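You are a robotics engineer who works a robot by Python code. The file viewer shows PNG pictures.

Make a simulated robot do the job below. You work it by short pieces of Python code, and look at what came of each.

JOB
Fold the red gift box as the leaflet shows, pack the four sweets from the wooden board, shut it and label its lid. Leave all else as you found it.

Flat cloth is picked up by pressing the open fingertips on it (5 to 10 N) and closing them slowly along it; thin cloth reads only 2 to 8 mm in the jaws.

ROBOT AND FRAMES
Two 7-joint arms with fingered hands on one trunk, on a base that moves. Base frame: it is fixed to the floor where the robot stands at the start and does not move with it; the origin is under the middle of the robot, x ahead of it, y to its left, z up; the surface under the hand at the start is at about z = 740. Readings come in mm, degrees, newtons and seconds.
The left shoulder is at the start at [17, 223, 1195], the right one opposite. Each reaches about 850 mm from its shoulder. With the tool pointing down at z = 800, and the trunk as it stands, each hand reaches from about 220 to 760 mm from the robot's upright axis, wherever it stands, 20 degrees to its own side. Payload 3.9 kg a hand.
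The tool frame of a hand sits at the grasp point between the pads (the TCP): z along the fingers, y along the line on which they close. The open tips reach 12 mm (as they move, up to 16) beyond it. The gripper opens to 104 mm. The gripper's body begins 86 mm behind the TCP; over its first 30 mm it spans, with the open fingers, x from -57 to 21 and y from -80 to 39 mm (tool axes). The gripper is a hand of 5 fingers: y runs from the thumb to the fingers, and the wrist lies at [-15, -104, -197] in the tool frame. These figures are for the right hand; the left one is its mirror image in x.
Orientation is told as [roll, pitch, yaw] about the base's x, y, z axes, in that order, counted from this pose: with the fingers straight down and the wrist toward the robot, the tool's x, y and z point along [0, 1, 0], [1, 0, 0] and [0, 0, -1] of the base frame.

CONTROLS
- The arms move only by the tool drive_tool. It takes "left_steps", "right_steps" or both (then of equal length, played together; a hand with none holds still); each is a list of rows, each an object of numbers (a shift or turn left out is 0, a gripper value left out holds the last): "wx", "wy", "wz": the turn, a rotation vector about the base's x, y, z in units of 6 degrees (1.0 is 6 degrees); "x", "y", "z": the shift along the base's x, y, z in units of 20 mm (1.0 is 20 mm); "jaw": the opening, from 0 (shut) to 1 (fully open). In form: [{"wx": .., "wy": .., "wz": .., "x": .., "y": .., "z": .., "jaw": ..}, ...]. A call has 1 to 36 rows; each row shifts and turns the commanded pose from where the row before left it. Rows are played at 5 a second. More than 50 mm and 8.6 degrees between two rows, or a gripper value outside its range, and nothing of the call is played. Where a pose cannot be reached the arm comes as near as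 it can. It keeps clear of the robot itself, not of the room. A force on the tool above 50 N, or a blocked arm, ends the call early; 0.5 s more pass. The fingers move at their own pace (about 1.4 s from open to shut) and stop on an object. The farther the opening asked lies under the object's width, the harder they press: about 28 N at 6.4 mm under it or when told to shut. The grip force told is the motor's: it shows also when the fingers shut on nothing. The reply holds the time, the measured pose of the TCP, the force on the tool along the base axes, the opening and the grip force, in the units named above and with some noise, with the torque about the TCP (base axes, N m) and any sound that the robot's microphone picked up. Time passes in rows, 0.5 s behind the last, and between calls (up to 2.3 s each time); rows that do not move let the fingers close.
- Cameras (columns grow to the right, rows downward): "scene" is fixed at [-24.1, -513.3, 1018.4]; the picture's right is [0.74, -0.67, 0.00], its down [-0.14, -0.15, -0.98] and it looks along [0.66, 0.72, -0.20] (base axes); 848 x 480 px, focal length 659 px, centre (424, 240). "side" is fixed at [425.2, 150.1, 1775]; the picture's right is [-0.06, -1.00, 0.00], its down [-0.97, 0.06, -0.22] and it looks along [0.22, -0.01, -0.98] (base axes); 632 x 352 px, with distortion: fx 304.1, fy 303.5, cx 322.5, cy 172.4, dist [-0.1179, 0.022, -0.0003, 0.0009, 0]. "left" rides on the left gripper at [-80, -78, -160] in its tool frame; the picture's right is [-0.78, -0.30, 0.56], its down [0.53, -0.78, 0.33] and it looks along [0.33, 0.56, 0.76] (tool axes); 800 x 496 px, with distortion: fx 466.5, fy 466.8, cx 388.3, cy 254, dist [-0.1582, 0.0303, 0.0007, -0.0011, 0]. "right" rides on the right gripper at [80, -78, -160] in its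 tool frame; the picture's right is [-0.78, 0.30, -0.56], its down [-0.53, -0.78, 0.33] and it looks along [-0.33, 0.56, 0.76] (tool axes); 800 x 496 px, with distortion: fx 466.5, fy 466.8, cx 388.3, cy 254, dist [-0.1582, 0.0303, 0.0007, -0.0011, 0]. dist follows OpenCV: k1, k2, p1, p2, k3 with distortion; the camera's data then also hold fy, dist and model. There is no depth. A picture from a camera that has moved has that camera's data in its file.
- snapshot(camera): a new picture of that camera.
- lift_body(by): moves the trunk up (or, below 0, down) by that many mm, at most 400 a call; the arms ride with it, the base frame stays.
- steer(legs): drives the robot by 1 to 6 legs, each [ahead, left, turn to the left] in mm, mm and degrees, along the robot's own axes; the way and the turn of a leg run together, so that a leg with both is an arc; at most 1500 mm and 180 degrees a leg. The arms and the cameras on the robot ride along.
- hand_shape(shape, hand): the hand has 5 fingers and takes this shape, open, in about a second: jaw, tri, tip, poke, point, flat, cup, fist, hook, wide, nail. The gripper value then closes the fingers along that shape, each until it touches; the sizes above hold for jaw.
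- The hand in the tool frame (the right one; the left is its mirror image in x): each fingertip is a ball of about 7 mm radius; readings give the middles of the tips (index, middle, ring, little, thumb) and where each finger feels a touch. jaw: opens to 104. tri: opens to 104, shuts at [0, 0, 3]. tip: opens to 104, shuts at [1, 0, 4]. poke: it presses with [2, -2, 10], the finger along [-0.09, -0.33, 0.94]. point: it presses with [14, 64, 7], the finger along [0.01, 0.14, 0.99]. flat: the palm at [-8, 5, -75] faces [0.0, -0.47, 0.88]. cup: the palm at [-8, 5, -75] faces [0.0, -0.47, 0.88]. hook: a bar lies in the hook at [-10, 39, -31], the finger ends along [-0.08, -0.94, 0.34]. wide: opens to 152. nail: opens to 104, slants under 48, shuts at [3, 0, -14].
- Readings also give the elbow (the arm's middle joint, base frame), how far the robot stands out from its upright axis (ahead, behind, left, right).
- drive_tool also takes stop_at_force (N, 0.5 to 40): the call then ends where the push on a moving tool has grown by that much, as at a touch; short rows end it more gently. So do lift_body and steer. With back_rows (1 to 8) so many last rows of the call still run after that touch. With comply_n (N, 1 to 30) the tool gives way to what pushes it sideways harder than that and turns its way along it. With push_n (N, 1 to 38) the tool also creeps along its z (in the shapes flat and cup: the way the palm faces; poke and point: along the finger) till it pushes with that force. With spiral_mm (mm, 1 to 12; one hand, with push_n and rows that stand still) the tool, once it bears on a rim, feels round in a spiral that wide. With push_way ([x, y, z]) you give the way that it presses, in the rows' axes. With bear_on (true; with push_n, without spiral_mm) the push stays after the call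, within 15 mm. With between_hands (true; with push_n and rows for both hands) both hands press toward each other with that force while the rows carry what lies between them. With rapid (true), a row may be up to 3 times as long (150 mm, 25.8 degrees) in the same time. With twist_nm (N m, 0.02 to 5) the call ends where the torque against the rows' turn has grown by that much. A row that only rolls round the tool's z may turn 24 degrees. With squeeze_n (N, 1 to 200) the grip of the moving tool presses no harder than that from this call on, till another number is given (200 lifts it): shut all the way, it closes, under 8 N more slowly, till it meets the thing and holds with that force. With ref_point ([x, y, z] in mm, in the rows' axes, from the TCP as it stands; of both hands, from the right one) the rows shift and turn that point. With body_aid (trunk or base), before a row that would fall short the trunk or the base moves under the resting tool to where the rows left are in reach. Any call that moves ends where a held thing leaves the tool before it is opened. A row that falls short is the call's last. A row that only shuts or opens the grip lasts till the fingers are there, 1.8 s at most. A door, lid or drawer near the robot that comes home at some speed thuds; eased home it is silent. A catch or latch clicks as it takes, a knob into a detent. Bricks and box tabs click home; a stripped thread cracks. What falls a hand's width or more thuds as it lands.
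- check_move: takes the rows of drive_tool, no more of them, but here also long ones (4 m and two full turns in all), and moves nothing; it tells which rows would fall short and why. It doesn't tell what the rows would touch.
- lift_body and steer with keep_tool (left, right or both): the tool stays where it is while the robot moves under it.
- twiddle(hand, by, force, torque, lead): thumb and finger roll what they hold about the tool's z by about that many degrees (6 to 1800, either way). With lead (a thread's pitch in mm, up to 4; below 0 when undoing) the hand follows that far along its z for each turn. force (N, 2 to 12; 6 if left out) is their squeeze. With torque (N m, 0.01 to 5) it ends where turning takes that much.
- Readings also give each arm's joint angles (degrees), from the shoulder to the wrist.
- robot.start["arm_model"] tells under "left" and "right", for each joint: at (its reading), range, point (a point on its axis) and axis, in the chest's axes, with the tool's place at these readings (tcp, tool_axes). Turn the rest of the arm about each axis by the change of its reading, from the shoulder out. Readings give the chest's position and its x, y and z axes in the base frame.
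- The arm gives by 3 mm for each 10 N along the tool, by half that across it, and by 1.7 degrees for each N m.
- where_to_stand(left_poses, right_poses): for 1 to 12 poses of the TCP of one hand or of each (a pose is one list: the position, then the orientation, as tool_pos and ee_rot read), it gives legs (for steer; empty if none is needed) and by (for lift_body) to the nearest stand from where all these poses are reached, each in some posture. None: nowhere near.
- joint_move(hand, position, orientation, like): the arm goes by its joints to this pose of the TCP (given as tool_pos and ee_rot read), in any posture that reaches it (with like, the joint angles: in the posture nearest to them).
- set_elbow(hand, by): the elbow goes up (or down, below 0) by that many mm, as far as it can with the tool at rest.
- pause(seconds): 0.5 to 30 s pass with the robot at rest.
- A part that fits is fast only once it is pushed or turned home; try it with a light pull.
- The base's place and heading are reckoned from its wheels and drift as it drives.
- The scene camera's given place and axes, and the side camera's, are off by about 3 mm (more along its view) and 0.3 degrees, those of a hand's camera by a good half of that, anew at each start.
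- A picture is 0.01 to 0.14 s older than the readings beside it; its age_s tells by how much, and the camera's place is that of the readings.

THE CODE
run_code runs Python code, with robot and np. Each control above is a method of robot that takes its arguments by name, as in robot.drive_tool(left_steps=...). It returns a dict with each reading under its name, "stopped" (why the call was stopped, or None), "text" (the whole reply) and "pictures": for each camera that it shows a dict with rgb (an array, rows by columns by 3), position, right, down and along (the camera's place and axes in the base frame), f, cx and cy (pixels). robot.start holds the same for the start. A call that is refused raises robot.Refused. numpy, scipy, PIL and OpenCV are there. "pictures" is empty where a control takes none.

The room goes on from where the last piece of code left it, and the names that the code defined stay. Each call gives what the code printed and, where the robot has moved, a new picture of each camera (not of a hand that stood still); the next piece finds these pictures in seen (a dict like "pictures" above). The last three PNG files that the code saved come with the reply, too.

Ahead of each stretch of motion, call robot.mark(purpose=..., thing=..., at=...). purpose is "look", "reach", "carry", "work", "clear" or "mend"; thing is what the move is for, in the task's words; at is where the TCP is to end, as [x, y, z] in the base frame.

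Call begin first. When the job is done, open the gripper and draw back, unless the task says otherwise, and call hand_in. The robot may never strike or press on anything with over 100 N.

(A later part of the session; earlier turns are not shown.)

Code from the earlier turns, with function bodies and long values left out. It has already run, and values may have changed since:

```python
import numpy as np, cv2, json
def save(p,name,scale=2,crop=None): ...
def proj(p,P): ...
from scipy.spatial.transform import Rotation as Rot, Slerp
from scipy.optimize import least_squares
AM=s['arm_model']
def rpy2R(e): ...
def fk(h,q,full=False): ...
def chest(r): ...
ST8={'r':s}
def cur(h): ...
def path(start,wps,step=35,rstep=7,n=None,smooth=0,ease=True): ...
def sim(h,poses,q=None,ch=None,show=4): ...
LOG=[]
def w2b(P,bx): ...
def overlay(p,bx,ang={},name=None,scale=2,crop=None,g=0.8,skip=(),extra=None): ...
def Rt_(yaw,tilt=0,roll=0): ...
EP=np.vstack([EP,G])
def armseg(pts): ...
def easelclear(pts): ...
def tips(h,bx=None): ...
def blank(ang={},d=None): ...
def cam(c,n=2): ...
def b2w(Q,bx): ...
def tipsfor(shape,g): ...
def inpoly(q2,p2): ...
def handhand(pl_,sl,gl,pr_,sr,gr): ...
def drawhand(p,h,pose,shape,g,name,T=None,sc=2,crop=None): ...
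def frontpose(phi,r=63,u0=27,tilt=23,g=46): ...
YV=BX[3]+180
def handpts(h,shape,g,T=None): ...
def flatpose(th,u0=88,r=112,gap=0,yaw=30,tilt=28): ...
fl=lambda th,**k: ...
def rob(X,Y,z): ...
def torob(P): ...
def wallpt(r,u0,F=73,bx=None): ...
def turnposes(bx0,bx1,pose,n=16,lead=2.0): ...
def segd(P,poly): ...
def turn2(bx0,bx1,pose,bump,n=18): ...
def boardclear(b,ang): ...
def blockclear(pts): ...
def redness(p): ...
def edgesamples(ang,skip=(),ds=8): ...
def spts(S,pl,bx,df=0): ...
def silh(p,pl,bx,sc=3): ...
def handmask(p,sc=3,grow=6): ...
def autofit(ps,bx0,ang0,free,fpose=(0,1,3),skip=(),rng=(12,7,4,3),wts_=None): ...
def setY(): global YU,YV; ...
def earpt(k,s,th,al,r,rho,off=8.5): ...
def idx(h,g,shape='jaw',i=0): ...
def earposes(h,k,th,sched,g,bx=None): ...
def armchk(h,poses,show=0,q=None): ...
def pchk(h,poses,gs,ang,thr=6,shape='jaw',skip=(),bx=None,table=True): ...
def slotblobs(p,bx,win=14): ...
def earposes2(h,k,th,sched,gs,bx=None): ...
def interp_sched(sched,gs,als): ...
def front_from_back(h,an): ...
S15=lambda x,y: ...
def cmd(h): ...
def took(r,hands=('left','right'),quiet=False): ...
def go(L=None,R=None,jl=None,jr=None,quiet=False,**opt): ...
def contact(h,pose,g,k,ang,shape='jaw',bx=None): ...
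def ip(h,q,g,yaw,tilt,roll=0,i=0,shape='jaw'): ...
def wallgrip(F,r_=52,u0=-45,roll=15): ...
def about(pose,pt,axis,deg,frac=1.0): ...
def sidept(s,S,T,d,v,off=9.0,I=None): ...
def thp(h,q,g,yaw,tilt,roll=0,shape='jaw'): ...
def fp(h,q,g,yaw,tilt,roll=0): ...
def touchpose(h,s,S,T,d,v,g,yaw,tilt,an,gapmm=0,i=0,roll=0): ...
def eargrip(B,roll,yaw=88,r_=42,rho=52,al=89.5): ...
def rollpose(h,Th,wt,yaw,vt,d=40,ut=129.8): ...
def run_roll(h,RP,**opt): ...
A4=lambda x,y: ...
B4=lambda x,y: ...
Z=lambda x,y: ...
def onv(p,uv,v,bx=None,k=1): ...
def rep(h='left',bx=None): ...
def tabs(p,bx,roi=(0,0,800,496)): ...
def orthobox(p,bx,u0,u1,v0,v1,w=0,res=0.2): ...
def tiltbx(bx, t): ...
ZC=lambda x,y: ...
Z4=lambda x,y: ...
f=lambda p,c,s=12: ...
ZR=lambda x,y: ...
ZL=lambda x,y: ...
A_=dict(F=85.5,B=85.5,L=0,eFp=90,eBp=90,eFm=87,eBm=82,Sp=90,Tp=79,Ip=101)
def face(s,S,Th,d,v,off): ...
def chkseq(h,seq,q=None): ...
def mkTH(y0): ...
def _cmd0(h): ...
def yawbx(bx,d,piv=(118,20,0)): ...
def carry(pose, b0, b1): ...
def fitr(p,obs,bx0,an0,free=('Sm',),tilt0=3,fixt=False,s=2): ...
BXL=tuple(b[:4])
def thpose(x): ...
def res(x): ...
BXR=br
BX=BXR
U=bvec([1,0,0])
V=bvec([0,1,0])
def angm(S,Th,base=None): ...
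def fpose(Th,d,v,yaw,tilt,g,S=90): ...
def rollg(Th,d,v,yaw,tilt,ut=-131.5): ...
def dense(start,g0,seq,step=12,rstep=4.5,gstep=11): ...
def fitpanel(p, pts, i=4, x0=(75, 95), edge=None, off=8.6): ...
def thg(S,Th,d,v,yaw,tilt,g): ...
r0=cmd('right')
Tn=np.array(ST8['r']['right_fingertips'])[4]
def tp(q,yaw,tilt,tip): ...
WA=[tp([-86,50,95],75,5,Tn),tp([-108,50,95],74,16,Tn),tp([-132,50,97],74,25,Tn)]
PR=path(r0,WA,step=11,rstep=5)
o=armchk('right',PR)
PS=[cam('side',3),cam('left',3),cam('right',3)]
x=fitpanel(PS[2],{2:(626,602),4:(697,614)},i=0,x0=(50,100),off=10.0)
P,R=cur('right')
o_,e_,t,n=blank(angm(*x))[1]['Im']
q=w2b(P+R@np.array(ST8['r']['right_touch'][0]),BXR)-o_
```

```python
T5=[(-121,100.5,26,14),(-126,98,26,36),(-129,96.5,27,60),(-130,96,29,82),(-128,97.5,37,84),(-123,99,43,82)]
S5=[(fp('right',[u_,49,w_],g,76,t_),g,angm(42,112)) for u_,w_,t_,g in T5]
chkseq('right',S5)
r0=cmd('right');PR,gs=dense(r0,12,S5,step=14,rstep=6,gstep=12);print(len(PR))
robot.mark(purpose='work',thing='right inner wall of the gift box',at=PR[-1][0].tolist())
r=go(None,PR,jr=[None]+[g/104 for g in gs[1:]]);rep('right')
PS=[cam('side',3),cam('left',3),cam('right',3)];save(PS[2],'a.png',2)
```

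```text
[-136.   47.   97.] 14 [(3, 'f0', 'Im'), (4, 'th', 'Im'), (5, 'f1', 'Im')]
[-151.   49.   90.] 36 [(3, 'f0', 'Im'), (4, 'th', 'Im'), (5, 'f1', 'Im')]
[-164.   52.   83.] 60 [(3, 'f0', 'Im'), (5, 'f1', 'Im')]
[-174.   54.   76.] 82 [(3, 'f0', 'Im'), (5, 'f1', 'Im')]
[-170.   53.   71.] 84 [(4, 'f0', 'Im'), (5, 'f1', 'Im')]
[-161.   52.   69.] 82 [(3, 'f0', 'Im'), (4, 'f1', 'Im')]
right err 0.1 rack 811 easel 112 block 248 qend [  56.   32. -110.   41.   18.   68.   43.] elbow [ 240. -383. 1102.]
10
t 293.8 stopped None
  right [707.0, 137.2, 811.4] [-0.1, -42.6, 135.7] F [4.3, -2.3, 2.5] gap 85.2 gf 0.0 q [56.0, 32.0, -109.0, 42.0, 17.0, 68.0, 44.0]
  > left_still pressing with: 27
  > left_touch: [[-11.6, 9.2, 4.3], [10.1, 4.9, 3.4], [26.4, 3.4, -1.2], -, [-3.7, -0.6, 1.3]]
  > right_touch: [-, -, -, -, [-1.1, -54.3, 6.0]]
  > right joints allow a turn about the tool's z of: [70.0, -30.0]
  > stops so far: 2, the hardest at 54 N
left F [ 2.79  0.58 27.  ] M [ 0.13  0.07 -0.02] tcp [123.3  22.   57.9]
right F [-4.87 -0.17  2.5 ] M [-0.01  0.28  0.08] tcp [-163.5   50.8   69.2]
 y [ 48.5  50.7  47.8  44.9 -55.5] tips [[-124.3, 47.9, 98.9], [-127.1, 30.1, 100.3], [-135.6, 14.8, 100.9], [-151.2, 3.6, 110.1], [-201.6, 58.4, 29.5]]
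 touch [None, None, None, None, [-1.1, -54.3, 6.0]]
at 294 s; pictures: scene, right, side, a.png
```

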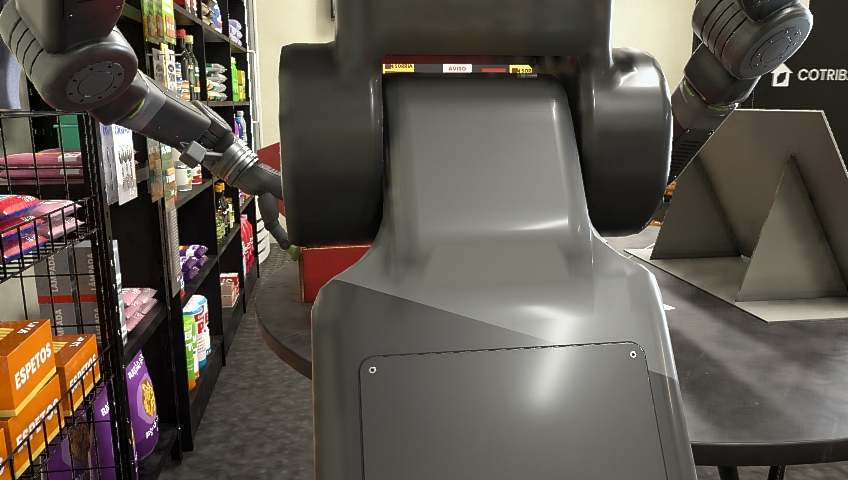

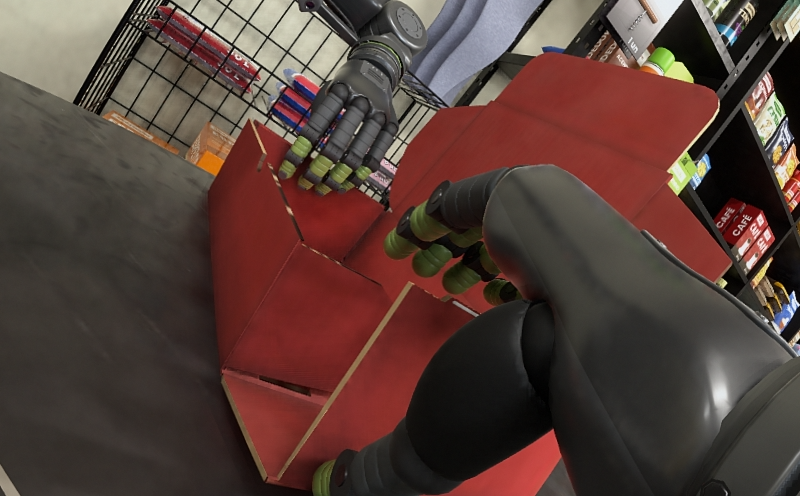

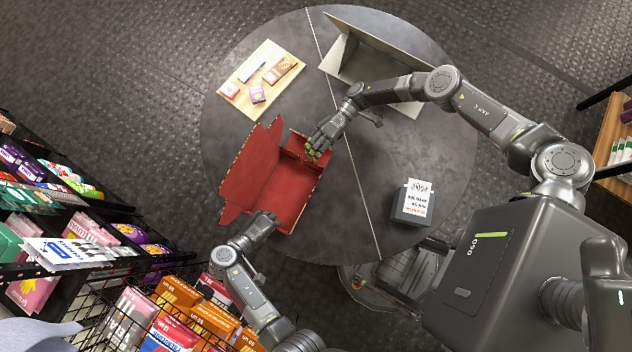

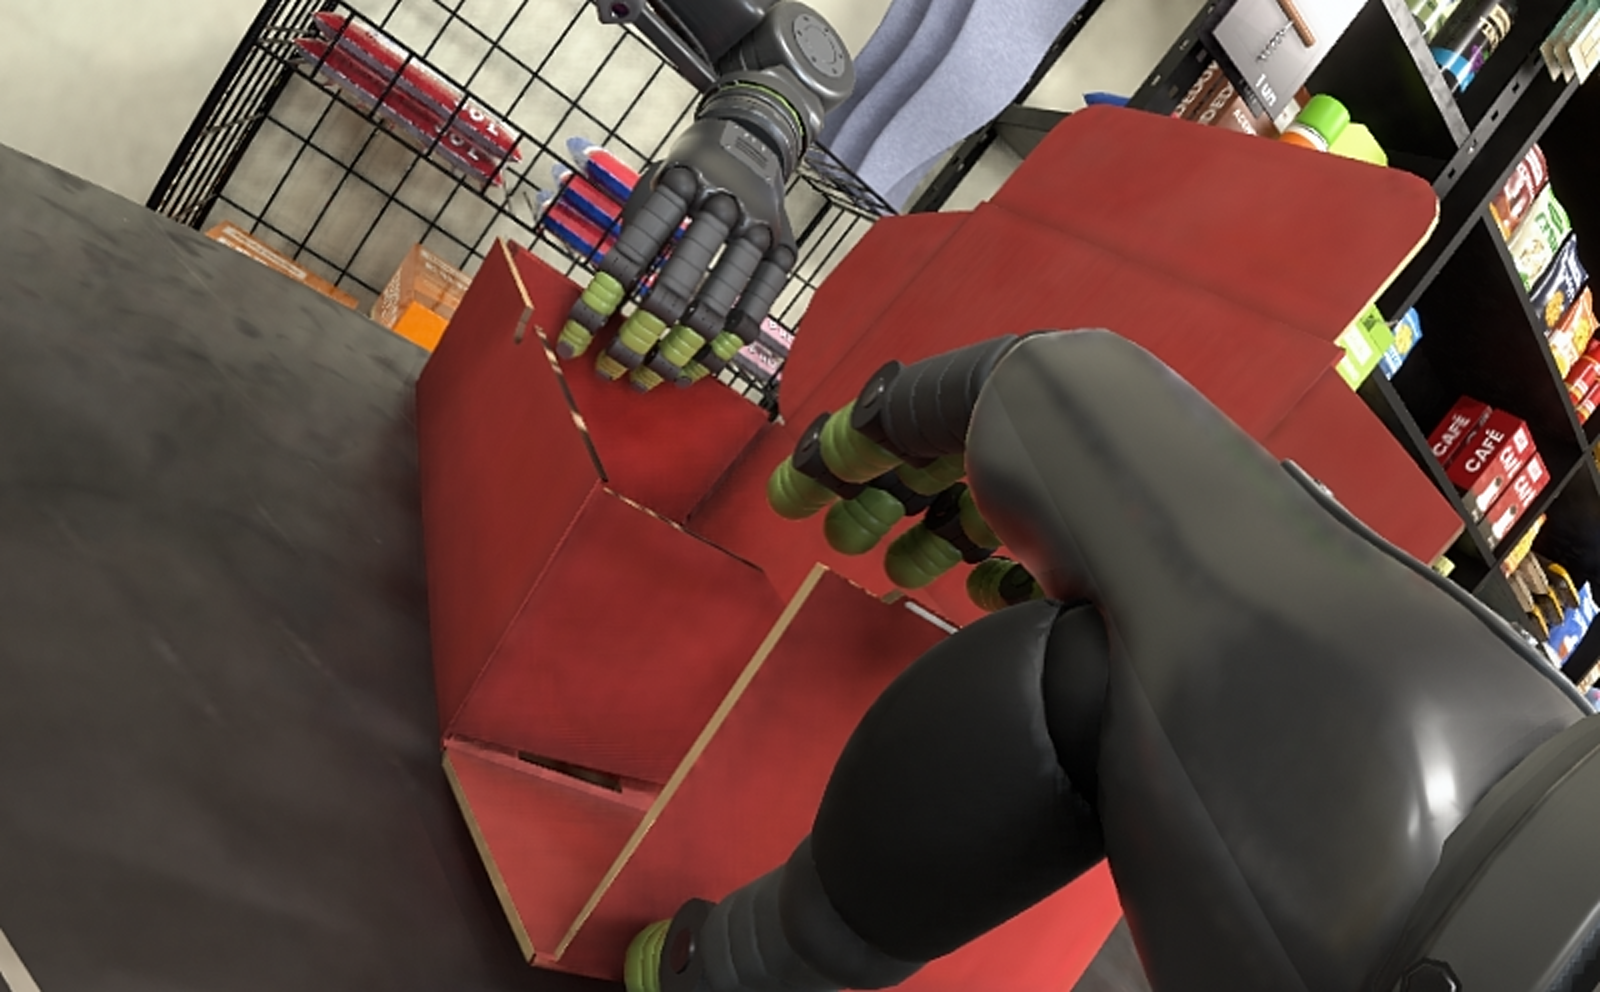

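```python
def fit3(p,pts,x0,bx=None):
    bx=bx or BXR;uv=(np.array([q[2] for q in pts])+.5)/2-.5
    def res(x):
        pl=blank(dict(A_,Sm=x[0],Tm=x[1],Im=x[2]))[0];return np.r_[(proj(p,b2w(np.array([pl[k][i] for k,i,_ in pts]),bx))-uv).ravel(),0.03*(x[1]-x[2])]
    o=least_squares(res,x0);an=dict(A_,Sm=o.x[0],Tm=o.x[1],Im=o.x[2]);o_,e_,t,n=blank(an)[1]['Im'];T=tips('right',bx)-o_
    print('S,T,I',o.x.round(1),'res',o.fun.round(1),'d',(T@t).round(1),'off',(-T@n).round(1),'hinge',o_.round(1),'edge',(o_+t*76.6).round(1));return an
an=fit3(PS[2],[('Sm',2,(533,962)),('Im',1,(557,955)),('Im',2,(818,567)),('Im',4,(897,595))],[22,55,55])
overlay(PS[2],BXR,an,'a.png',2);P,R=cur('right');print(w2b(P+R@np.array(ST8['r']['right_touch'][4]),BXR))
```

```text
S,T,I [13.1 68.4 22.7] res [-0.4  0.6  7.9 -3.  -2.1  2.5 -0.8  2.2  1.4] d [90.6 91.2 89.7 94.8  4.4] off [-54.1 -51.1 -42.7 -25.3   3.9] hinge [-198.9    0.    24.3] edge [-180.2    0.    98.6]
[-198.55251451   58.45855957   28.03047225]
at 294 s; pictures: a.png
```

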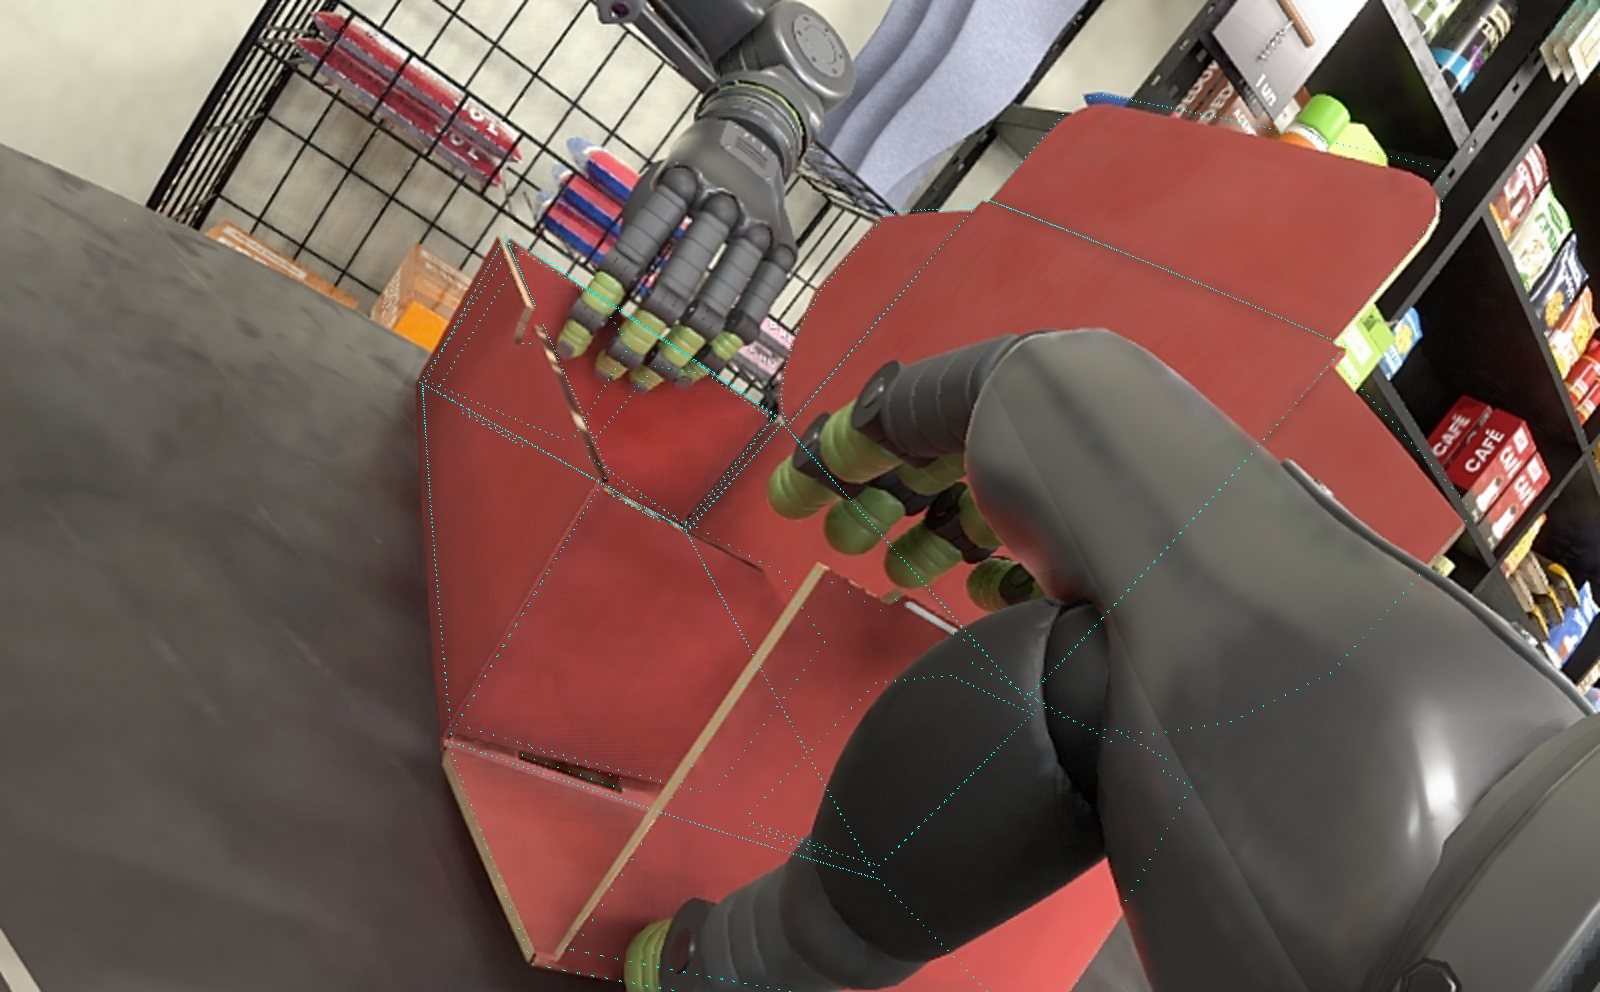

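```python
import inspect
PS=[cam('side',3),cam('left',3),cam('right',3)]
save(PS[0],'s.png',3,(200,60,460,300)); save(PS[1],'l.png',1.5); save(PS[2],'r.png',1.5)
rep('right'); rep('left')
```

```text
left F [ 2.79  0.58 27.  ] M [ 0.13  0.07 -0.02] tcp [123.3  22.   57.9]
right F [-4.87 -0.17  2.5 ] M [-0.01  0.28  0.08] tcp [-163.5   50.8   69.2]
 y [ 48.5  50.7  47.8  44.9 -55.5] tips [[-124.3, 47.9, 98.9], [-127.1, 30.1, 100.3], [-135.6, 14.8, 100.9], [-151.2, 3.6, 110.1], [-201.6, 58.4, 29.5]]
 touch [None, None, None, None, [-1.1, -54.3, 6.0]]
left F [ 2.79  0.58 27.  ] M [ 0.13  0.07 -0.02] tcp [123.3  22.   57.9]
right F [-4.87 -0.17  2.5 ] M [-0.01  0.28  0.08] tcp [-163.5   50.8   69.2]
 y [13.4 10.1  7.8  8.5 -5.6] tips [[111.3, 33.9, 55.1], [110.6, 13.6, 55.7], [110.2, -3.6, 59.8], [109.4, -17.2, 73.3], [129.5, 26.1, 55.4]]
 touch [[-11.6, 9.2, 4.3], [10.1, 4.9, 3.4], [26.4, 3.4, -1.2], None, [-3.7, -0.6, 1.3]]
at 294 s; pictures: s.png, l.png, r.png
```

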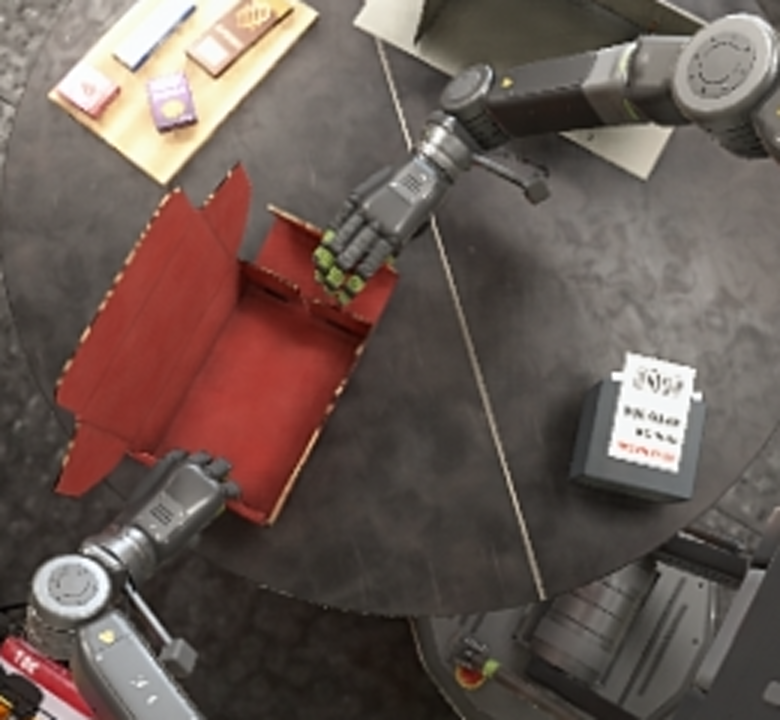

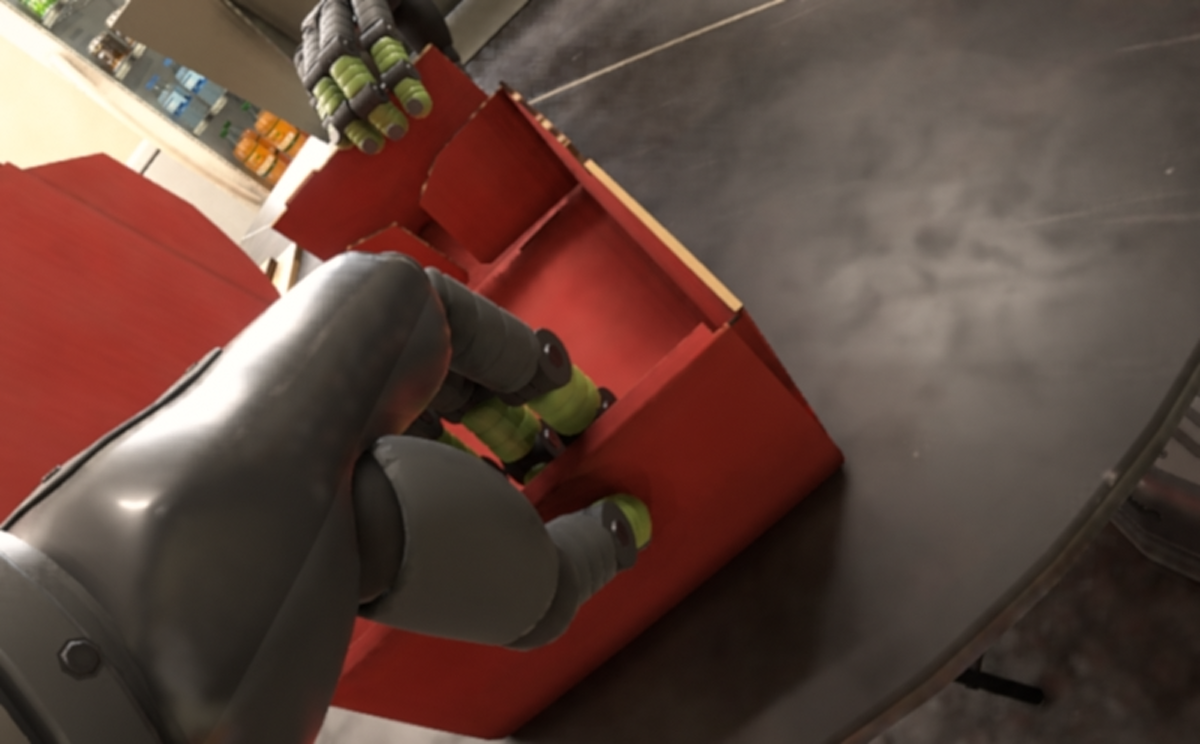

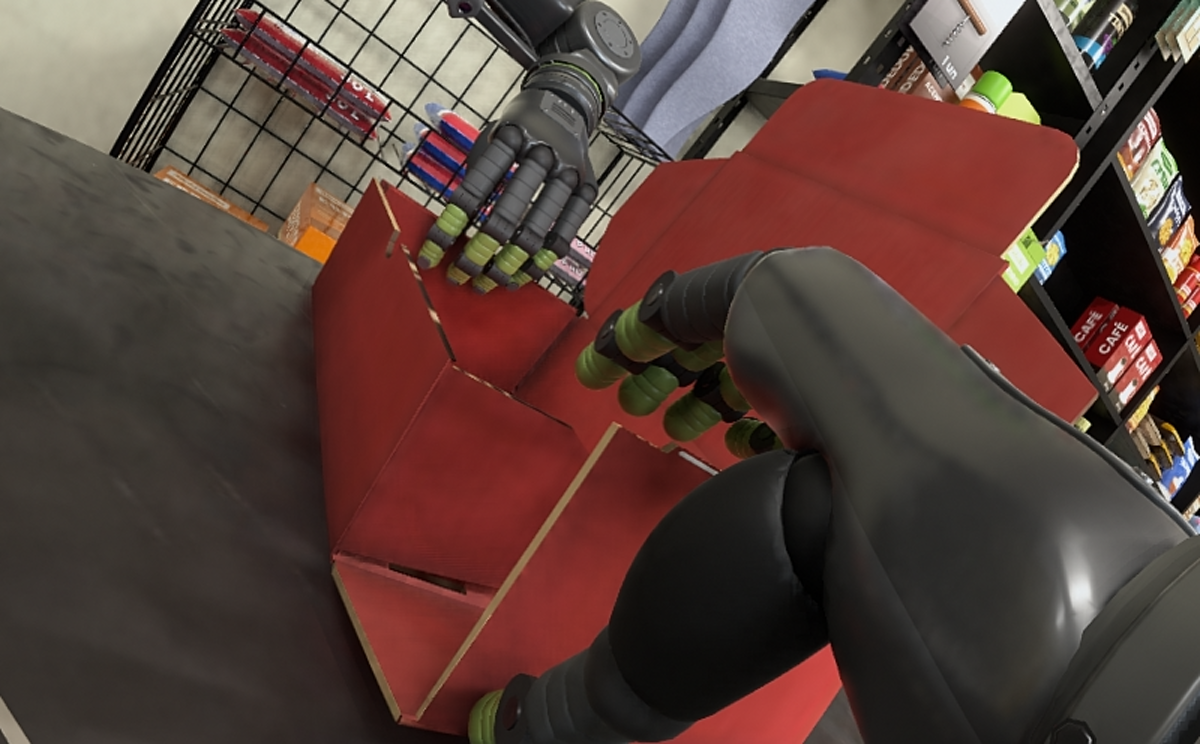

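```python
def ytr(R):
    # yaw, tilt, roll of a tool rotation
    o=least_squares(lambda x:Rot.from_matrix(Rt_(*x)@R.T).as_rotvec(),[np.degrees(np.arctan2(R[1,1],R[0,1])),0,0]);return o.x
for i,r in list(enumerate(LOG))[58:]:
    s='%3d t%5.1f '%(i,r['time'])
    for h in ('left','right'):
        P=np.array(r[h+'_tool_pos']);R=rpy2R(r[h+'_ee_rot']);y=ytr(R);F=np.array(r[h+'_wrist_force']);T=w2b(P+np.array(r[h+'_fingertips'])@R.T,BX)
        sg=-1 if h=='right' else 1
        s+='| %s %s y%4.0f t%4.0f g%4.0f i%s th%s F%s '%(r[h+'_shape'][:4],w2b(P,BX).round().astype(int),(YV-y[0])*sg,y[1],r[h+'_finger_gap'],T[0].round().astype(int),T[4].round().astype(int),np.round([F@U,F@V,F[2]]).astype(int))
    print(s)
```

```text
37 g  68 i[ 97  48 121] th[160  70  72] F[1 0 1] | tri [-45 100  54] y  -6 t   6 g   0 i[-37  96  53] th[-43 108  51] F[-1  1 22] 
 71 t198.7 | jaw [102  49  79] y  82 t  39 g  57 i[72 50 98] th[129  52  54] F[ 2 -1  3] | tri [-45 100  54] y  -6 t   6 g   0 i[-37  96  53] th[-43 108  51] F[-2  1 22] 
 72 t203.7 | jaw [102  45  79] y  82 t  39 g  57 i[72 46 98] th[129  49  53] F[2 0 3] | tri [-141  -17  107] y  78 t  -1 g  44 i[-113  -14  102] th[-170  -11  105] F[0 0 0] 
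 73 t205.3 | jaw [102  46  78] y  82 t  39 g  57 i[71 48 98] th[129  50  53] F[1 1 3] | tri [-139  -28   65] y  79 t   0 g  22 i[-121  -23   60] th[-157  -26   62] F[0 0 0] 
 74 t206.2 | jaw [102  46  78] y  82 t  39 g  58 i[71 47 97] th[128  50  52] F[1 0 3] | tri [-139  -29   65] y  79 t  -0 g   0 i[-133  -21   59] th[-149  -28   62] F[0 0 1] 
 75 t208.9 | jaw [101  46  78] y  82 t  39 g  57 i[71 47 98] th[128  50  53] F[ 1 -1  3] | tri [-134    9   42] y  79 t   2 g   0 i[-130   11   35] th[-142    9   40] F[1 1 1] 
 76 t210.7 | jaw [99 44 57] y  97 t  12 g  40 i[72 54 59] th[123  41  49] F[0 0 0] | tri [-133   10   43] y  79 t   2 g   0 i[-129   12   35] th[-141   10   40] F[0 0 0] 
 77 t212.4 | jaw [102  43  49] y  99 t  -7 g  31 i[81 53 43] th[120  41  49] F[-5  0 10] | tri [-134   11   42] y  79 t   2 g   0 i[-130   13   35] th[-143   10   41] F[ 0 -1  0] 
 78 t213.3 | jaw [102  43  49] y  99 t  -7 g  31 i[82 53 43] th[120  41  49] F[-6  0 10] | tri [-134   11   42] y  79 t   2 g   0 i[-130   13   35] th[-143   10   42] F[ 1  0 -1] 
 79 t214.2 | jaw [102  42  48] y  99 t  -3 g  35 i[79 52 42] th[123  38  47] F[ 0 -1  3] | tri [-133    9   42] y  79 t   2 g   0 i[-129   11   35] th[-142    8   41] F[0 0 0] 
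 80 t216.5 | jaw [107  43  48] y  99 t  -3 g  23 i[88 52 43] th[120  41  47] F[-1  1  0] | tri [-133    9   42] y  79 t   2 g   0 i[-130    7   37] th[-141    8   42] F[2 1 0] 
 81 t218.7 | jaw [105  41  32] y  99 t  -2 g  40 i[78 51 27] th[131  37  29] F[-2 -1  2] | tri [-133    9   42] y  79 t   2 g   0 i[-130   14   32] th[-143    8   42] F[0 0 1] 
 82 t220.6 | jaw [113  40  30] y  99 t  -2 g  26 i[92 49 26] th[117  39  31] F[2 0 0] | tri [-135    8   44] y  79 t   2 g   0 i[-131   10   35] th[-144    9   42] F[ 0 -1  2] 
 83 t222.7 | jaw [116  39  30] y  99 t   8 g  22 i[97 48 29] th[120  39  29] F[-1  0  1] | tri [-135   10   44] y  79 t   2 g   0 i[-132   12   35] th[-144   11   42] F[0 0 2] 
 84 t223.8 | jaw [122  39  29] y  99 t  14 g  22 i[103  48  30] th[127  38  28] F[-2  0  0] | tri [-135   10   44] y  79 t   2 g   0 i[-132   12   36] th[-144   10   42] F[ 2 -1  1] 
 85 t228.1 | jaw [121  39  30] y  98 t   6 g  16 i[102  47  27] th[126  40  27] F[0 1 0] | tri [-11   6  18] y  31 t  -0 g   0 i[-2 10 15] th[-10   3  18] F[-1  0  0] 
 86 t229.1 | jaw [121  40  29] y  98 t   6 g  16 i[103  49  26] th[127  40  26] F[ 0 -2 -1] | tri [-8  3 10] y  31 t   1 g   0 i[-2  8  8] th[-8  1 10] F[-1  3 19] 
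 87 t230.5 | jaw [127  39  30] y  98 t   6 g  14 i[108  48  27] th[131  38  27] F[-8 -4 -7] | tri [-6  2 11] y  31 t   1 g   0 i[1 7 8] th[-6 -1 11] F[ 3  5 24] 
 88 t232.2 | jaw [124  38  16] y  93 t   2 g  23 i[111  45  14] th[128  40  16] F[10  1  2] | tri [-6  1 11] y  31 t   1 g   0 i[0 5 9] th[-5 -2 11] F[-2  3 24] 
 89 t234.5 | jaw [121  37  18] y  93 t   2 g  23 i[99 45 15] th[135  37  14] F[ 1 -1  1] | tri [ 63 -15  80] y  52 t  17 g  88 i[107 -40  89] th[24 14 62] F[1 0 0] 
 90 t237.6 | jaw [123  38  16] y  94 t   2 g  13 i[108  46  14] th[126  38  15] F[-1  0  0] | tri [ 62 -21  88] y  52 t  17 g  89 i[106 -45  98] th[23 10 69] F[ 0  0 -1] 
 91 t239.3 | jaw [123  38  16] y  94 t   2 g  13 i[109  46  13] th[128  38  15] F[ 0 -1  0] | tri [ 68 -23  76] y  52 t  17 g  89 i[114 -48  86] th[29  7 56] F[0 0 3] 
 92 t241.0 | jaw [125  39  16] y  94 t   2 g  12 i[111  45  14] th[129  39  15] F[ 0  0 -1] | tri [ 67 -23  69] y  52 t  19 g  90 i[115 -49  84] th[29  7 49] F[-1  2 14] 
 93 t242.8 | jaw [125  39  16] y  94 t   2 g  12 i[110  44  14] th[129  39  15] F[-1  0  0] | tri [ 63 -22  68] y  52 t  21 g  89 i[111 -48  84] th[25  7 45] F[ 0  1 24] 
 94 t244.7 | jaw [124  39  17] y  93 t   2 g  12 i[110  47  13] th[131  39  15] F[-1  2  0] | tri [ 65 -23  70] y  52 t  22 g  89 i[110 -48  84] th[28  6 47] F[ 5 -1 27] 
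 95 t246.7 | jaw [123  38  15] y  94 t  -4 g  11 i[110  43  12] th[128  38  13] F[ 3  7 22] | tri [ 65 -23  68] y  52 t  22 g  89 i[110 -49  83] th[27  6 46] F[ 5 -4 23] 
 96 t248.3 | jaw [122  32  16] y  94 t  -4 g  10 i[109  37  12] th[126  32  14] F[-1  0  4] | tri [ 65 -27  64] y  51 t  23 g  73 i[ 95 -39  69] th[28  2 40] F[1 1 1] 
 97 t250.8 | jaw [120  36  16] y  90 t  -0 g  30 i[99 43 12] th[143  36  13] F[0 0 0] | tri [ 15 -24  83] y  52 t  23 g  72 i[ 52 -42  94] th[-15   0  63] F[0 0 1] 
 98 t253.7 | jaw [120  21  36] y  89 t  12 g  97 i[63 26 44] th[178  21  23] F[0 1 0] | tri [-246   77   87] y  17 t  42 g  59 i[-228   51  109] th[-253  102   60] F[ 0  0 -1] 
 99 t254.7 | wide [120  21  36] y  89 t  12 g 149 i[42 27 66] th[205  22  32] F[-1  0  1] | tri [-246   77   87] y  17 t  42 g  59 i[-228   51  109] th[-253  102   60] F[0 0 0] 
100 t257.4 | wide [120  18   6] y  89 t  12 g 151 i[41 24 36] th[205  19   3] F[0 0 2] | tri [-246   77   88] y  17 t  42 g  59 i[-228   51  109] th[-253  102   60] F[0 0 1] 
101 t259.1 | wide [116  16   2] y  90 t  13 g 151 i[38 23 34] th[200  17  -3] F[ 2  6 35] | tri [-245   80   87] y  17 t  42 g  59 i[-227   53  109] th[-253  105   60] F[0 0 0] 
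102 t259.9 | wide [116  16   2] y  90 t  13 g 152 i[40 23 35] th[200  17  -3] F[ 2  5 36] | jaw [-245   80   87] y  17 t  42 g 102 i[-225   38  123] th[-258  120   47] F[-1  0  0] 
103 t261.4 | wide [120  17   2] y  90 t  18 g 151 i[45 23 40] th[203  17 -10] F[ 0  0 17] | jaw [-247   77   87] y  17 t  41 g 102 i[-227   36  122] th[-260  118   46] F[0 0 0] 
104 t266.3 | wide [120  17   2] y  90 t  18 g 151 i[45 23 40] th[203  17 -10] F[ 0  0 18] | jaw [-254   21   50] y  17 t  46 g  60 i[-240   -5   73] th[-262   43   20] F[0 0 0] 
105 t269.0 | wide [54 -4 73] y  55 t  -3 g  68 i[ 16 -24  68] th[85 21 72] F[0 0 0] | jaw [-252   16   48] y  17 t  46 g  60 i[-238  -10   71] th[-260   39   18] F[-1  0  0] 
106 t273.6 | wide [114  23  63] y  81 t   5 g   5 i[102  28  59] th[123  26  60] F[0 0 0] | jaw [-252   90   52] y  20 t  48 g  60 i[-237   66   76] th[-260  112   21] F[0 0 0] 
107 t275.8 | wide [122  24  63] y  99 t  11 g   5 i[112  32  60] th[131  23  59] F[0 0 1] | jaw [-252   91   51] y  20 t  48 g  60 i[-237   67   76] th[-260  112   21] F[ 0 -1  1] 
108 t277.8 | wide [127  21  60] y 102 t  16 g   4 i[115  33  58] th[133  24  57] F[-2 -1 21] | jaw [-253   92   51] y  20 t  48 g  60 i[-238   68   75] th[-261  113   20] F[1 0 0] 
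109 t279.9 | wide [131  22  60] y 102 t  18 g   4 i[119  34  58] th[137  26  57] F[-1 -1 19] | jaw [-254   36   41] y  21 t  48 g  60 i[-238   12   65] th[-262   57   10] F[0 0 1] 
110 t281.1 | wide [123  21  59] y 102 t  11 g   4 i[111  33  56] th[129  26  57] F[ 2  0 28] | jaw [-254   37   42] y  21 t  48 g  60 i[-238   13   66] th[-263   58   12] F[ 1  0 -1] 
111 t283.8 | wide [123  21  59] y 102 t  11 g   4 i[111  33  56] th[129  26  57] F[ 3 -1 28] | jaw [-136   38  153] y  47 t  39 g  61 i[-109   22  172] th[-155   56  127] F[0 0 0] 
112 t286.1 | wide [123  21  59] y 102 t  11 g   4 i[111  33  56] th[129  25  56] F[ 2  1 28] | jaw [-56  42 128] y  70 t  21 g  50 i[-25  38 135] th[-84  52 112] F[ 0 -1  3] 
113 t288.0 | wide [123  22  58] y 102 t  12 g   4 i[111  34  55] th[130  26  55] F[ 2  0 30] | jaw [-58  48  98] y  75 t   2 g  19 i[-45  50  97] th[-68  50  96] F[-1  0  0] 
114 t291.3 | wide [123  22  58] y 102 t  11 g   4 i[111  34  55] th[130  26  56] F[ 1  0 27] | jaw [-126   48  104] y  74 t  25 g  12 i[-110   50  105] th[-137   51   95] F[0 0 2] 
115 t293.8 | wide [123  22  58] y 102 t  11 g   4 i[111  34  55] th[130  26  55] F[ 3  1 27] | jaw [-163   51   69] y  76 t  43 g  85 i[-124   48   99] th[-202   58   30] F[-5  0  2]
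at 294 s; pictures: none, as the robot has not moved
```

```python
for i,r in list(enumerate(LOG))[60:72]:
    s='%3d t%5.1f '%(i,r['time'])
    for h in ('left',):
        P=np.array(r[h+'_tool_pos']);R=rpy2R(r[h+'_ee_rot']);y=ytr(R);F=np.array(r[h+'_wrist_force']);T=w2b(P+np.array(r[h+'_fingertips'])@R.T,BX)
        sg=-1 if h=='right' else 1
        s+='| %s %s y%4.0f t%4.0f g%4.0f i%s th%s F%s '%(r[h+'_shape'][:4],w2b(P,BX).round().astype(int),(YV-y[0])*sg,y[1],r[h+'_finger_gap'],T[0].round().astype(int),T[4].round().astype(int),np.round([F@U,F@V,F[2]]).astype(int))
    print(s)
print(ST8['r']['text'])
```

```text
60 t167.7 | jaw [ 61 -32  12] y  15 t  25 g  12 i[ 51 -42  15] th[ 61 -26   8] F[1 1 8] 
 61 t172.7 | jaw [199 140  37] y  16 t  12 g  62 i[182 106  42] th[208 176  27] F[ 0  0 -1] 
 62 t173.5 | jaw [199 139  38] y  16 t  12 g  62 i[182 105  42] th[208 175  27] F[0 0 0] 
 63 t175.2 | jaw [167  69  41] y  15 t   9 g  62 i[151  34  44] th[175 105  32] F[1 1 0] 
 64 t177.8 | jaw [ 77 106  55] y  10 t   0 g  52 i[64 73 53] th[ 82 139  52] F[ 2 -1 -1] 
 65 t181.1 | jaw [230  16   3] y  26 t  42 g  60 i[211  -9  25] th[242  41 -25] F[1 0 0] 
 66 t184.4 | jaw [108  29 160] y  61 t  35 g  62 i[ 76  18 178] th[134  43 137] F[1 0 0] 
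 67 t187.8 | jaw [ 44  34 139] y  68 t  26 g  60 i[  8  26 151] th[ 74  46 120] F[3 0 1] 
 68 t191.0 | jaw [230  36  73] y  36 t  38 g  60 i[206  13  92] th[246  60  47] F[3 0 3] 
 69 t193.0 | jaw [251 135  46] y  28 t  42 g  60 i[231 111  68] th[263 159  18] F[ 0 -1  0] 
 70 t196.7 | jaw [131  57 100] y  66 t  37 g  68 i[ 97  48 121] th[160  70  72] F[1 0 1] 
 71 t198.7 | jaw [102  49  79] y  82 t  39 g  57 i[72 50 98] th[129  52  54] F[ 2 -1  3] 
time: 293.8
left_tool_pos: [473.6, 306.3, 800.1]
left_ee_rot: [0.9, -11.3, -42.1]
left_wrist_force: [-2.7, 0.9, 27.0]
left_still pressing with: 27
left_moment: [-0.15, 0.01, -0.02]
left_finger_gap: 4.3
left_finger_force: 28.3
left_shape: wide
left_fingertips: [[-9.3, 13.4, 5.4], [10.7, 10.1, 4.4], [27.7, 7.8, 0.1], [41.4, 8.5, -13.4], [-5.3, -5.6, 1.3]]
left_touch: [[-11.6, 9.2, 4.3], [10.1, 4.9, 3.4], [26.4, 3.4, -1.2], -, [-3.7, -0.6, 1.3]]
left_joint angles: [46.8, 23.3, -53.4, 46.6, -78.5, 73.3, 82.1]
left_elbow: [167.4, 211.8, 1070.1]
right_tool_pos: [707.0, 137.2, 811.4]
right_ee_rot: [-0.1, -42.6, 135.7]
right_wrist_force: [4.3, -2.3, 2.5]
right_moment: [-0.13, -0.25, 0.08]
right_finger_gap: 85.2
right_finger_force: 0.0
right_shape: jaw
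right_fingertips: [[6.8, 48.5, 4.3], [-11.2, 50.7, 4.4], [-28.1, 47.8, 0.9], [-42.8, 44.9, -14.2], [-1.9, -55.5, 2.9]]
right_touch: [-, -, -, -, [-1.1, -54.3, 6.0]]
right_joint angles: [55.7, 32.4, -109.2, 41.7, 16.9, 67.6, 43.7]
right_elbow: [769.7, -182.9, 1105.2]
right joints allow a turn about the tool's z of: [70.0, -30.0]
trunk travel left (down, up): [-383.0, 9.0]
robot x, y, heading: [315.5, -173.6, 56.4]
stands out: [563.0, 307.0, 411.0, 455.0]
chest position: [299.1, -200.9, 1269.7]
chest axes: [[0.5542, 0.8324, 0.0004], [-0.8324, 0.5542, 0.0012], [0.0008, -0.001, 1.0]]
stops so far: 2, the hardest at 54 N
at 294 s; pictures: none, as the robot has not moved
```

```python
print(AM['right']['range'], AM['left']['range'])
p0=cur('right')
w1=fp('right',[-140,46,150],78,76,47)
w2=fp('right',[-198,44,152],66,76,52)
ps=path(p0,[w1,w2],step=20,rstep=4,smooth=1);gs=np.linspace(85,66,len(ps))
print(len(ps))
for S,Th in ((35,55),(45,65),(40,85)):
    print(S,Th);pchk('right',ps[3:],gs[3:],angm(S,Th),thr=6)
o=armchk('right',ps,show=2)
for tl in (45,52,58):
  for yw in (60,76,90):
    print(tl,yw,end=' ');armchk('right',[w2,fp('right',[-160,44,125],62,yw,tl),fp('right',[-120,44,118],62,yw,tl)],q=o[-1][0])
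```

```text
[[-66.0, 170.0], [-23.0, 147.0], [-147.0, 147.0], [2.0, 144.0], [-164.0, 164.0], [-115.0, 115.0], [-172.0, 172.0]] [[-66.0, 170.0], [-23.0, 147.0], [-147.0, 147.0], [2.0, 144.0], [-164.0, 164.0], [-115.0, 115.0], [-172.0, 172.0]]
7
35 55
45 65
  right 0 [-185.   48.  117.] [(3, 'f0', 'Im'), (4, 'f1', 'Im')]
40 85
right 0 [  57.   34. -109.   45.   17.   67.   44.] err 0 0 elbow [ 776. -192. 1109.]
right 2 [  59.   37. -108.   48.   18.   68.   45.] err 0 0 elbow [ 787. -203. 1122.]
right 4 [  58.   37. -107.   42.   19.   76.   46.] err 0 0 elbow [ 786. -204. 1118.]
right 6 [  55.   34. -106.   31.   20.   86.   47.] err 0 0 elbow [ 775. -195. 1105.]
right err 0.0 rack 813 easel 71 block 257 qend [  55.   34. -106.   31.   20.   86.   47.] elbow [ 236. -395. 1105.]
45 60 right err 0.0 rack 813 easel 71 block 211 qend [  52.   44. -101.   69.   29.   44.   31.] elbow [ 200. -442. 1113.]
45 76 right err 0.0 rack 813 easel 71 block 257 qend [  58.   34. -108.   47.   18.   66.   44.] elbow [ 242. -394. 1113.]
45 90 right err 24.4 rack 790 easel 71 block 245 qend [  55.   14. -112.    7.   13.   94.   51.] elbow [ 268. -291. 1080.]
52 60 right err 0.0 rack 813 easel 71 block 201 qend [ 48.  41. -98.  61.  31.  54.  29.] elbow [ 198. -426. 1092.]
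52 76 right err 0.1 rack 813 easel 71 block 237 qend [  53.   29. -106.   35.   21.   76.   43.] elbow [ 241. -367. 1086.]
52 90 right err 33.1 rack 775 easel 71 block 216 qend [  52.   11. -109.    2.   16.  101.   51.] elbow [ 258. -270. 1063.]
58 60 right err 0.0 rack 813 easel 71 block 191 qend [ 45.  37. -97.  53.  32.  63.  28.] elbow [ 199. -407. 1073.]
58 76 right err 2.3 rack 782 easel 71 block 191 qend [  47.   13. -103.    2.   24.   96.   47.] elbow [ 240. -282. 1045.]
58 90 right err 46.7 rack 772 easel 71 block 201 qend [  50.   10. -107.    2.   18.  103.   50.] elbow [ 252. -266. 1055.]
at 294 s; pictures: none, as the robot has not moved
```

```python
print(easelclear(sim('right',[cur('right')],show=0)[0][3]))
print([ (i,round(easelclear(x[3]))) for i,x in enumerate(o)])
for i in (106,107,109,110,111):
    r=LOG[i];cp,cR=chest(r);p,rr,pts,axs=fk('right',np.array(r['right_joint angles']),True);print(i,round(easelclear(cp+pts@cR.T)),r['right_elbow'])
save(PS[0],'s.png',2)
save(cam('scene',2),'sc.png',1.3)
```

```text
109.86482816840373
[(0, 108), (1, 104), (2, 100), (3, 94), (4, 84), (5, 76), (6, 71)]
106 161 [684.3, -404.5, 1014.0]
107 162 [684.3, -404.5, 1014.0]
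109 133 [704.1, -351.5, 1009.7]
110 133 [704.1, -351.5, 1009.7]
111 106 [800.9, -295.9, 1121.2]
at 294 s; pictures: s.png, sc.png
```

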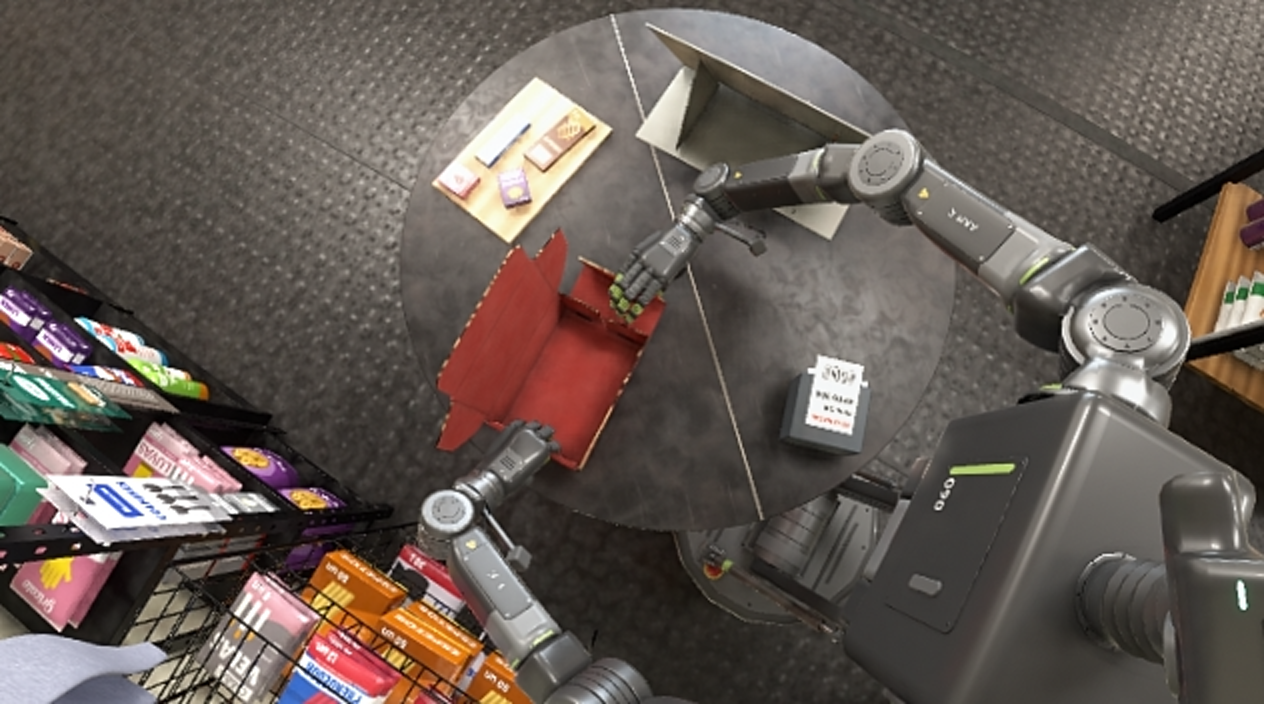

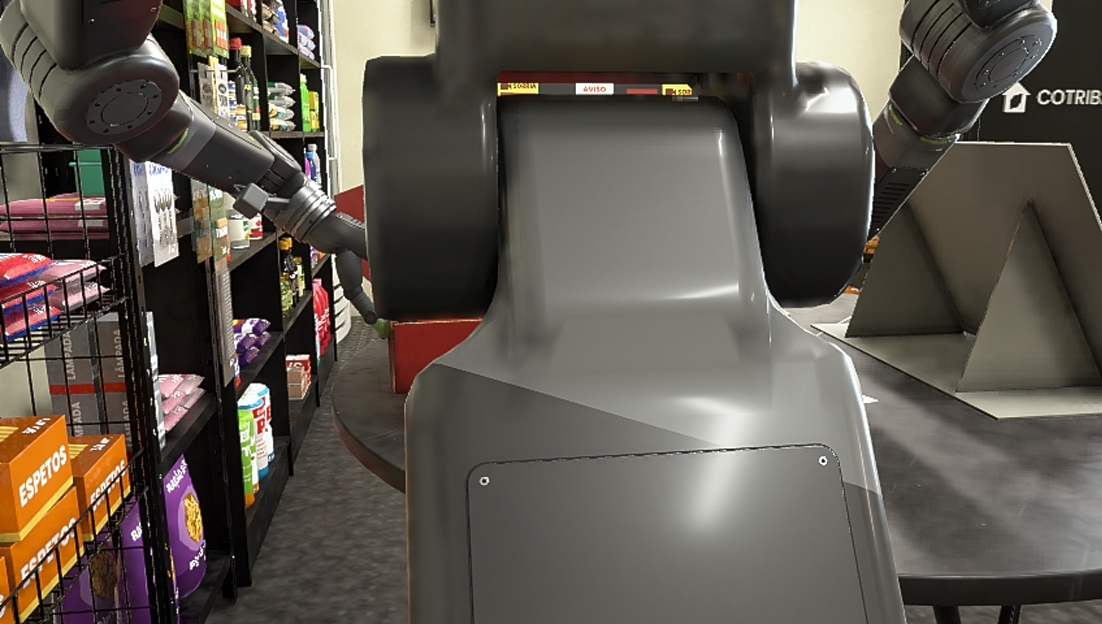

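```python
print(EP.min(0),EP.max(0))
for yw,tl in ((60,48),(55,48),(52,50),(60,44)):
    w1=fp('right',[-140,42,150],78,70,45)
    w2=fp('right',[-198,26,152],66,yw,tl)
    ps=path(p0,[w1,w2],step=20,rstep=4,smooth=1);gs=np.linspace(85,66,len(ps))
    print(yw,tl,len(ps))
    for S,Th in ((35,55),(45,65),(40,85)):
        pchk('right',ps[2:],gs[2:],angm(S,Th),thr=6)
    o=armchk('right',ps,show=0)
    print(w2b(w2[0]+tipsfor('jaw',66)@w2[1].T,BX).round())
```

```text
[ 867. -320.  747.] [1225.  107. 1007.]
60 48 7
  right 0 [-175.   48.  110.] [(0, 'f1', 'Im'), (1, 'f2', 'Im'), (4, 'f0', 'Im')]
  right 1 [-186.   46.  119.] [(3, 'f0', 'Im')]
right err 0.0 rack 813 easel 59 block 257 qend [  55.   48. -102.   60.   26.   57.   39.] elbow [ 197. -457. 1133.]
[[-198.   26.  152.]
 [-206.   11.  152.]
 [-216.   -2.  155.]
 [-235.   -8.  165.]
 [-248.   48.   93.]]
55 48 8
  right 0 [-175.   48.  111.] [(0, 'f1', 'Im'), (2, 'f2', 'Im'), (4, 'f0', 'Im')]
  right 1 [-184.   47.  119.] [(4, 'f0', 'Im')]
right err 0.0 rack 813 easel 60 block 257 qend [ 53.  51. -99.  66.  30.  51.  34.] elbow [ 182. -468. 1133.]
[[-198.   26.  152.]
 [-207.   12.  152.]
 [-219.   -0.  155.]
 [-238.   -5.  165.]
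 [-246.   52.   93.]]
52 50 9
  right 0 [-175.   49.  111.] [(1, 'f1', 'Im'), (2, 'f2', 'Im'), (5, 'f0', 'Im')]
  right 1 [-182.   47.  119.] [(5, 'f0', 'Im'), (5, 'f1', 'Im')]
right err 0.0 rack 813 easel 60 block 251 qend [ 50.  51. -97.  68.  33.  50.  30.] elbow [ 174. -470. 1125.]
[[-198.   26.  152.]
 [-208.   12.  152.]
 [-220.    1.  155.]
 [-240.   -3.  164.]
 [-243.   54.   91.]]
60 44 7
  right 0 [-175.   48.  110.] [(0, 'f1', 'Im'), (1, 'f2', 'Im'), (4, 'f0', 'Im')]
  right 1 [-187.   46.  119.] [(3, 'f0', 'Im')]
right err 0.0 rack 813 easel 64 block 257 qend [  58.   50. -104.   64.   24.   52.   41.] elbow [ 197. -465. 1146.]
[[-198.   26.  152.]
 [-206.   11.  152.]
 [-216.   -2.  155.]
 [-235.   -9.  166.]
 [-252.   50.   97.]]
at 294 s; pictures: none, as the robot has not moved
```

```python
for q_,yw,tl in (([-150,42,150],76,44),([-160,42,150],76,44),([-160,42,150],76,38),([-175,42,150],76,38),([-175,42,150],82,38),([-195,42,150],80,35),([-195,42,150],80,42)):
    w2=fp('right',q_,66,yw,tl)
    ps=path(p0,[w2],step=20,rstep=4)
    print(q_,yw,tl,end=' ');o=armchk('right',ps,show=0)
    S_=armseg(o[-1][3]);D_=np.linalg.norm(S_[:,None]-EP[None],axis=2);i,j=np.unravel_index(D_.argmin(),D_.shape);print('    ',S_[i].round(),EP[j].round(),'wrist',o[-1][3][5].round())
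```

```text
[-150, 42, 150] 76 44 right err 0.0 rack 813 easel 99 block 258 qend [  62.   40. -110.   52.   16.   65.   47.] elbow [ 237. -421. 1140.]
     [ 848.  -96. 1029.] [ 923. -156. 1007.] wrist [889.  -3. 936.]
[-160, 42, 150] 76 44 right err 0.1 rack 813 easel 93 block 257 qend [  62.   40. -110.   51.   16.   67.   47.] elbow [ 236. -422. 1140.]
     [ 852. -100. 1029.] [ 923. -156. 1007.] wrist [898.  -8. 936.]
[-160, 42, 150] 76 38 right err 0.0 rack 813 easel 97 block 259 qend [  67.   42. -113.   58.   13.   60.   50.] elbow [ 237. -434. 1162.]
     [ 863.  -81. 1034.] [ 934. -139. 1007.] wrist [893.  -4. 961.]
[-175, 42, 150] 76 38 right err 0.0 rack 813 easel 86 block 259 qend [  67.   43. -113.   55.   12.   62.   50.] elbow [ 236. -436. 1161.]
     [ 880.  -68. 1016.] [ 946. -123. 1007.] wrist [906. -12. 961.]
[-175, 42, 150] 82 38 right err 0.0 rack 813 easel 92 block 261 qend [  67.   37. -115.   45.   10.   72.   52.] elbow [ 252. -412. 1154.]
     [ 888.  -46. 1014.] [ 968.  -90. 1007.] wrist [921.   9. 961.]
[-195, 42, 150] 80 35 right err 0.0 rack 813 easel 77 block 260 qend [  69.   41. -116.   49.    9.   69.   53.] elbow [ 245. -427. 1166.]
     [ 908.  -42. 1009.] [ 968.  -90. 1007.] wrist [931.  -6. 974.]
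[-195, 42, 150] 80 42 right err 0.1 rack 813 easel 75 block 258 qend [  63.   37. -112.   39.   13.   78.   50.] elbow [ 246. -410. 1138.]
     [898. -61. 997.] [ 957. -107. 1007.] wrist [937. -11. 945.]
at 294 s; pictures: none, as the robot has not moved
```

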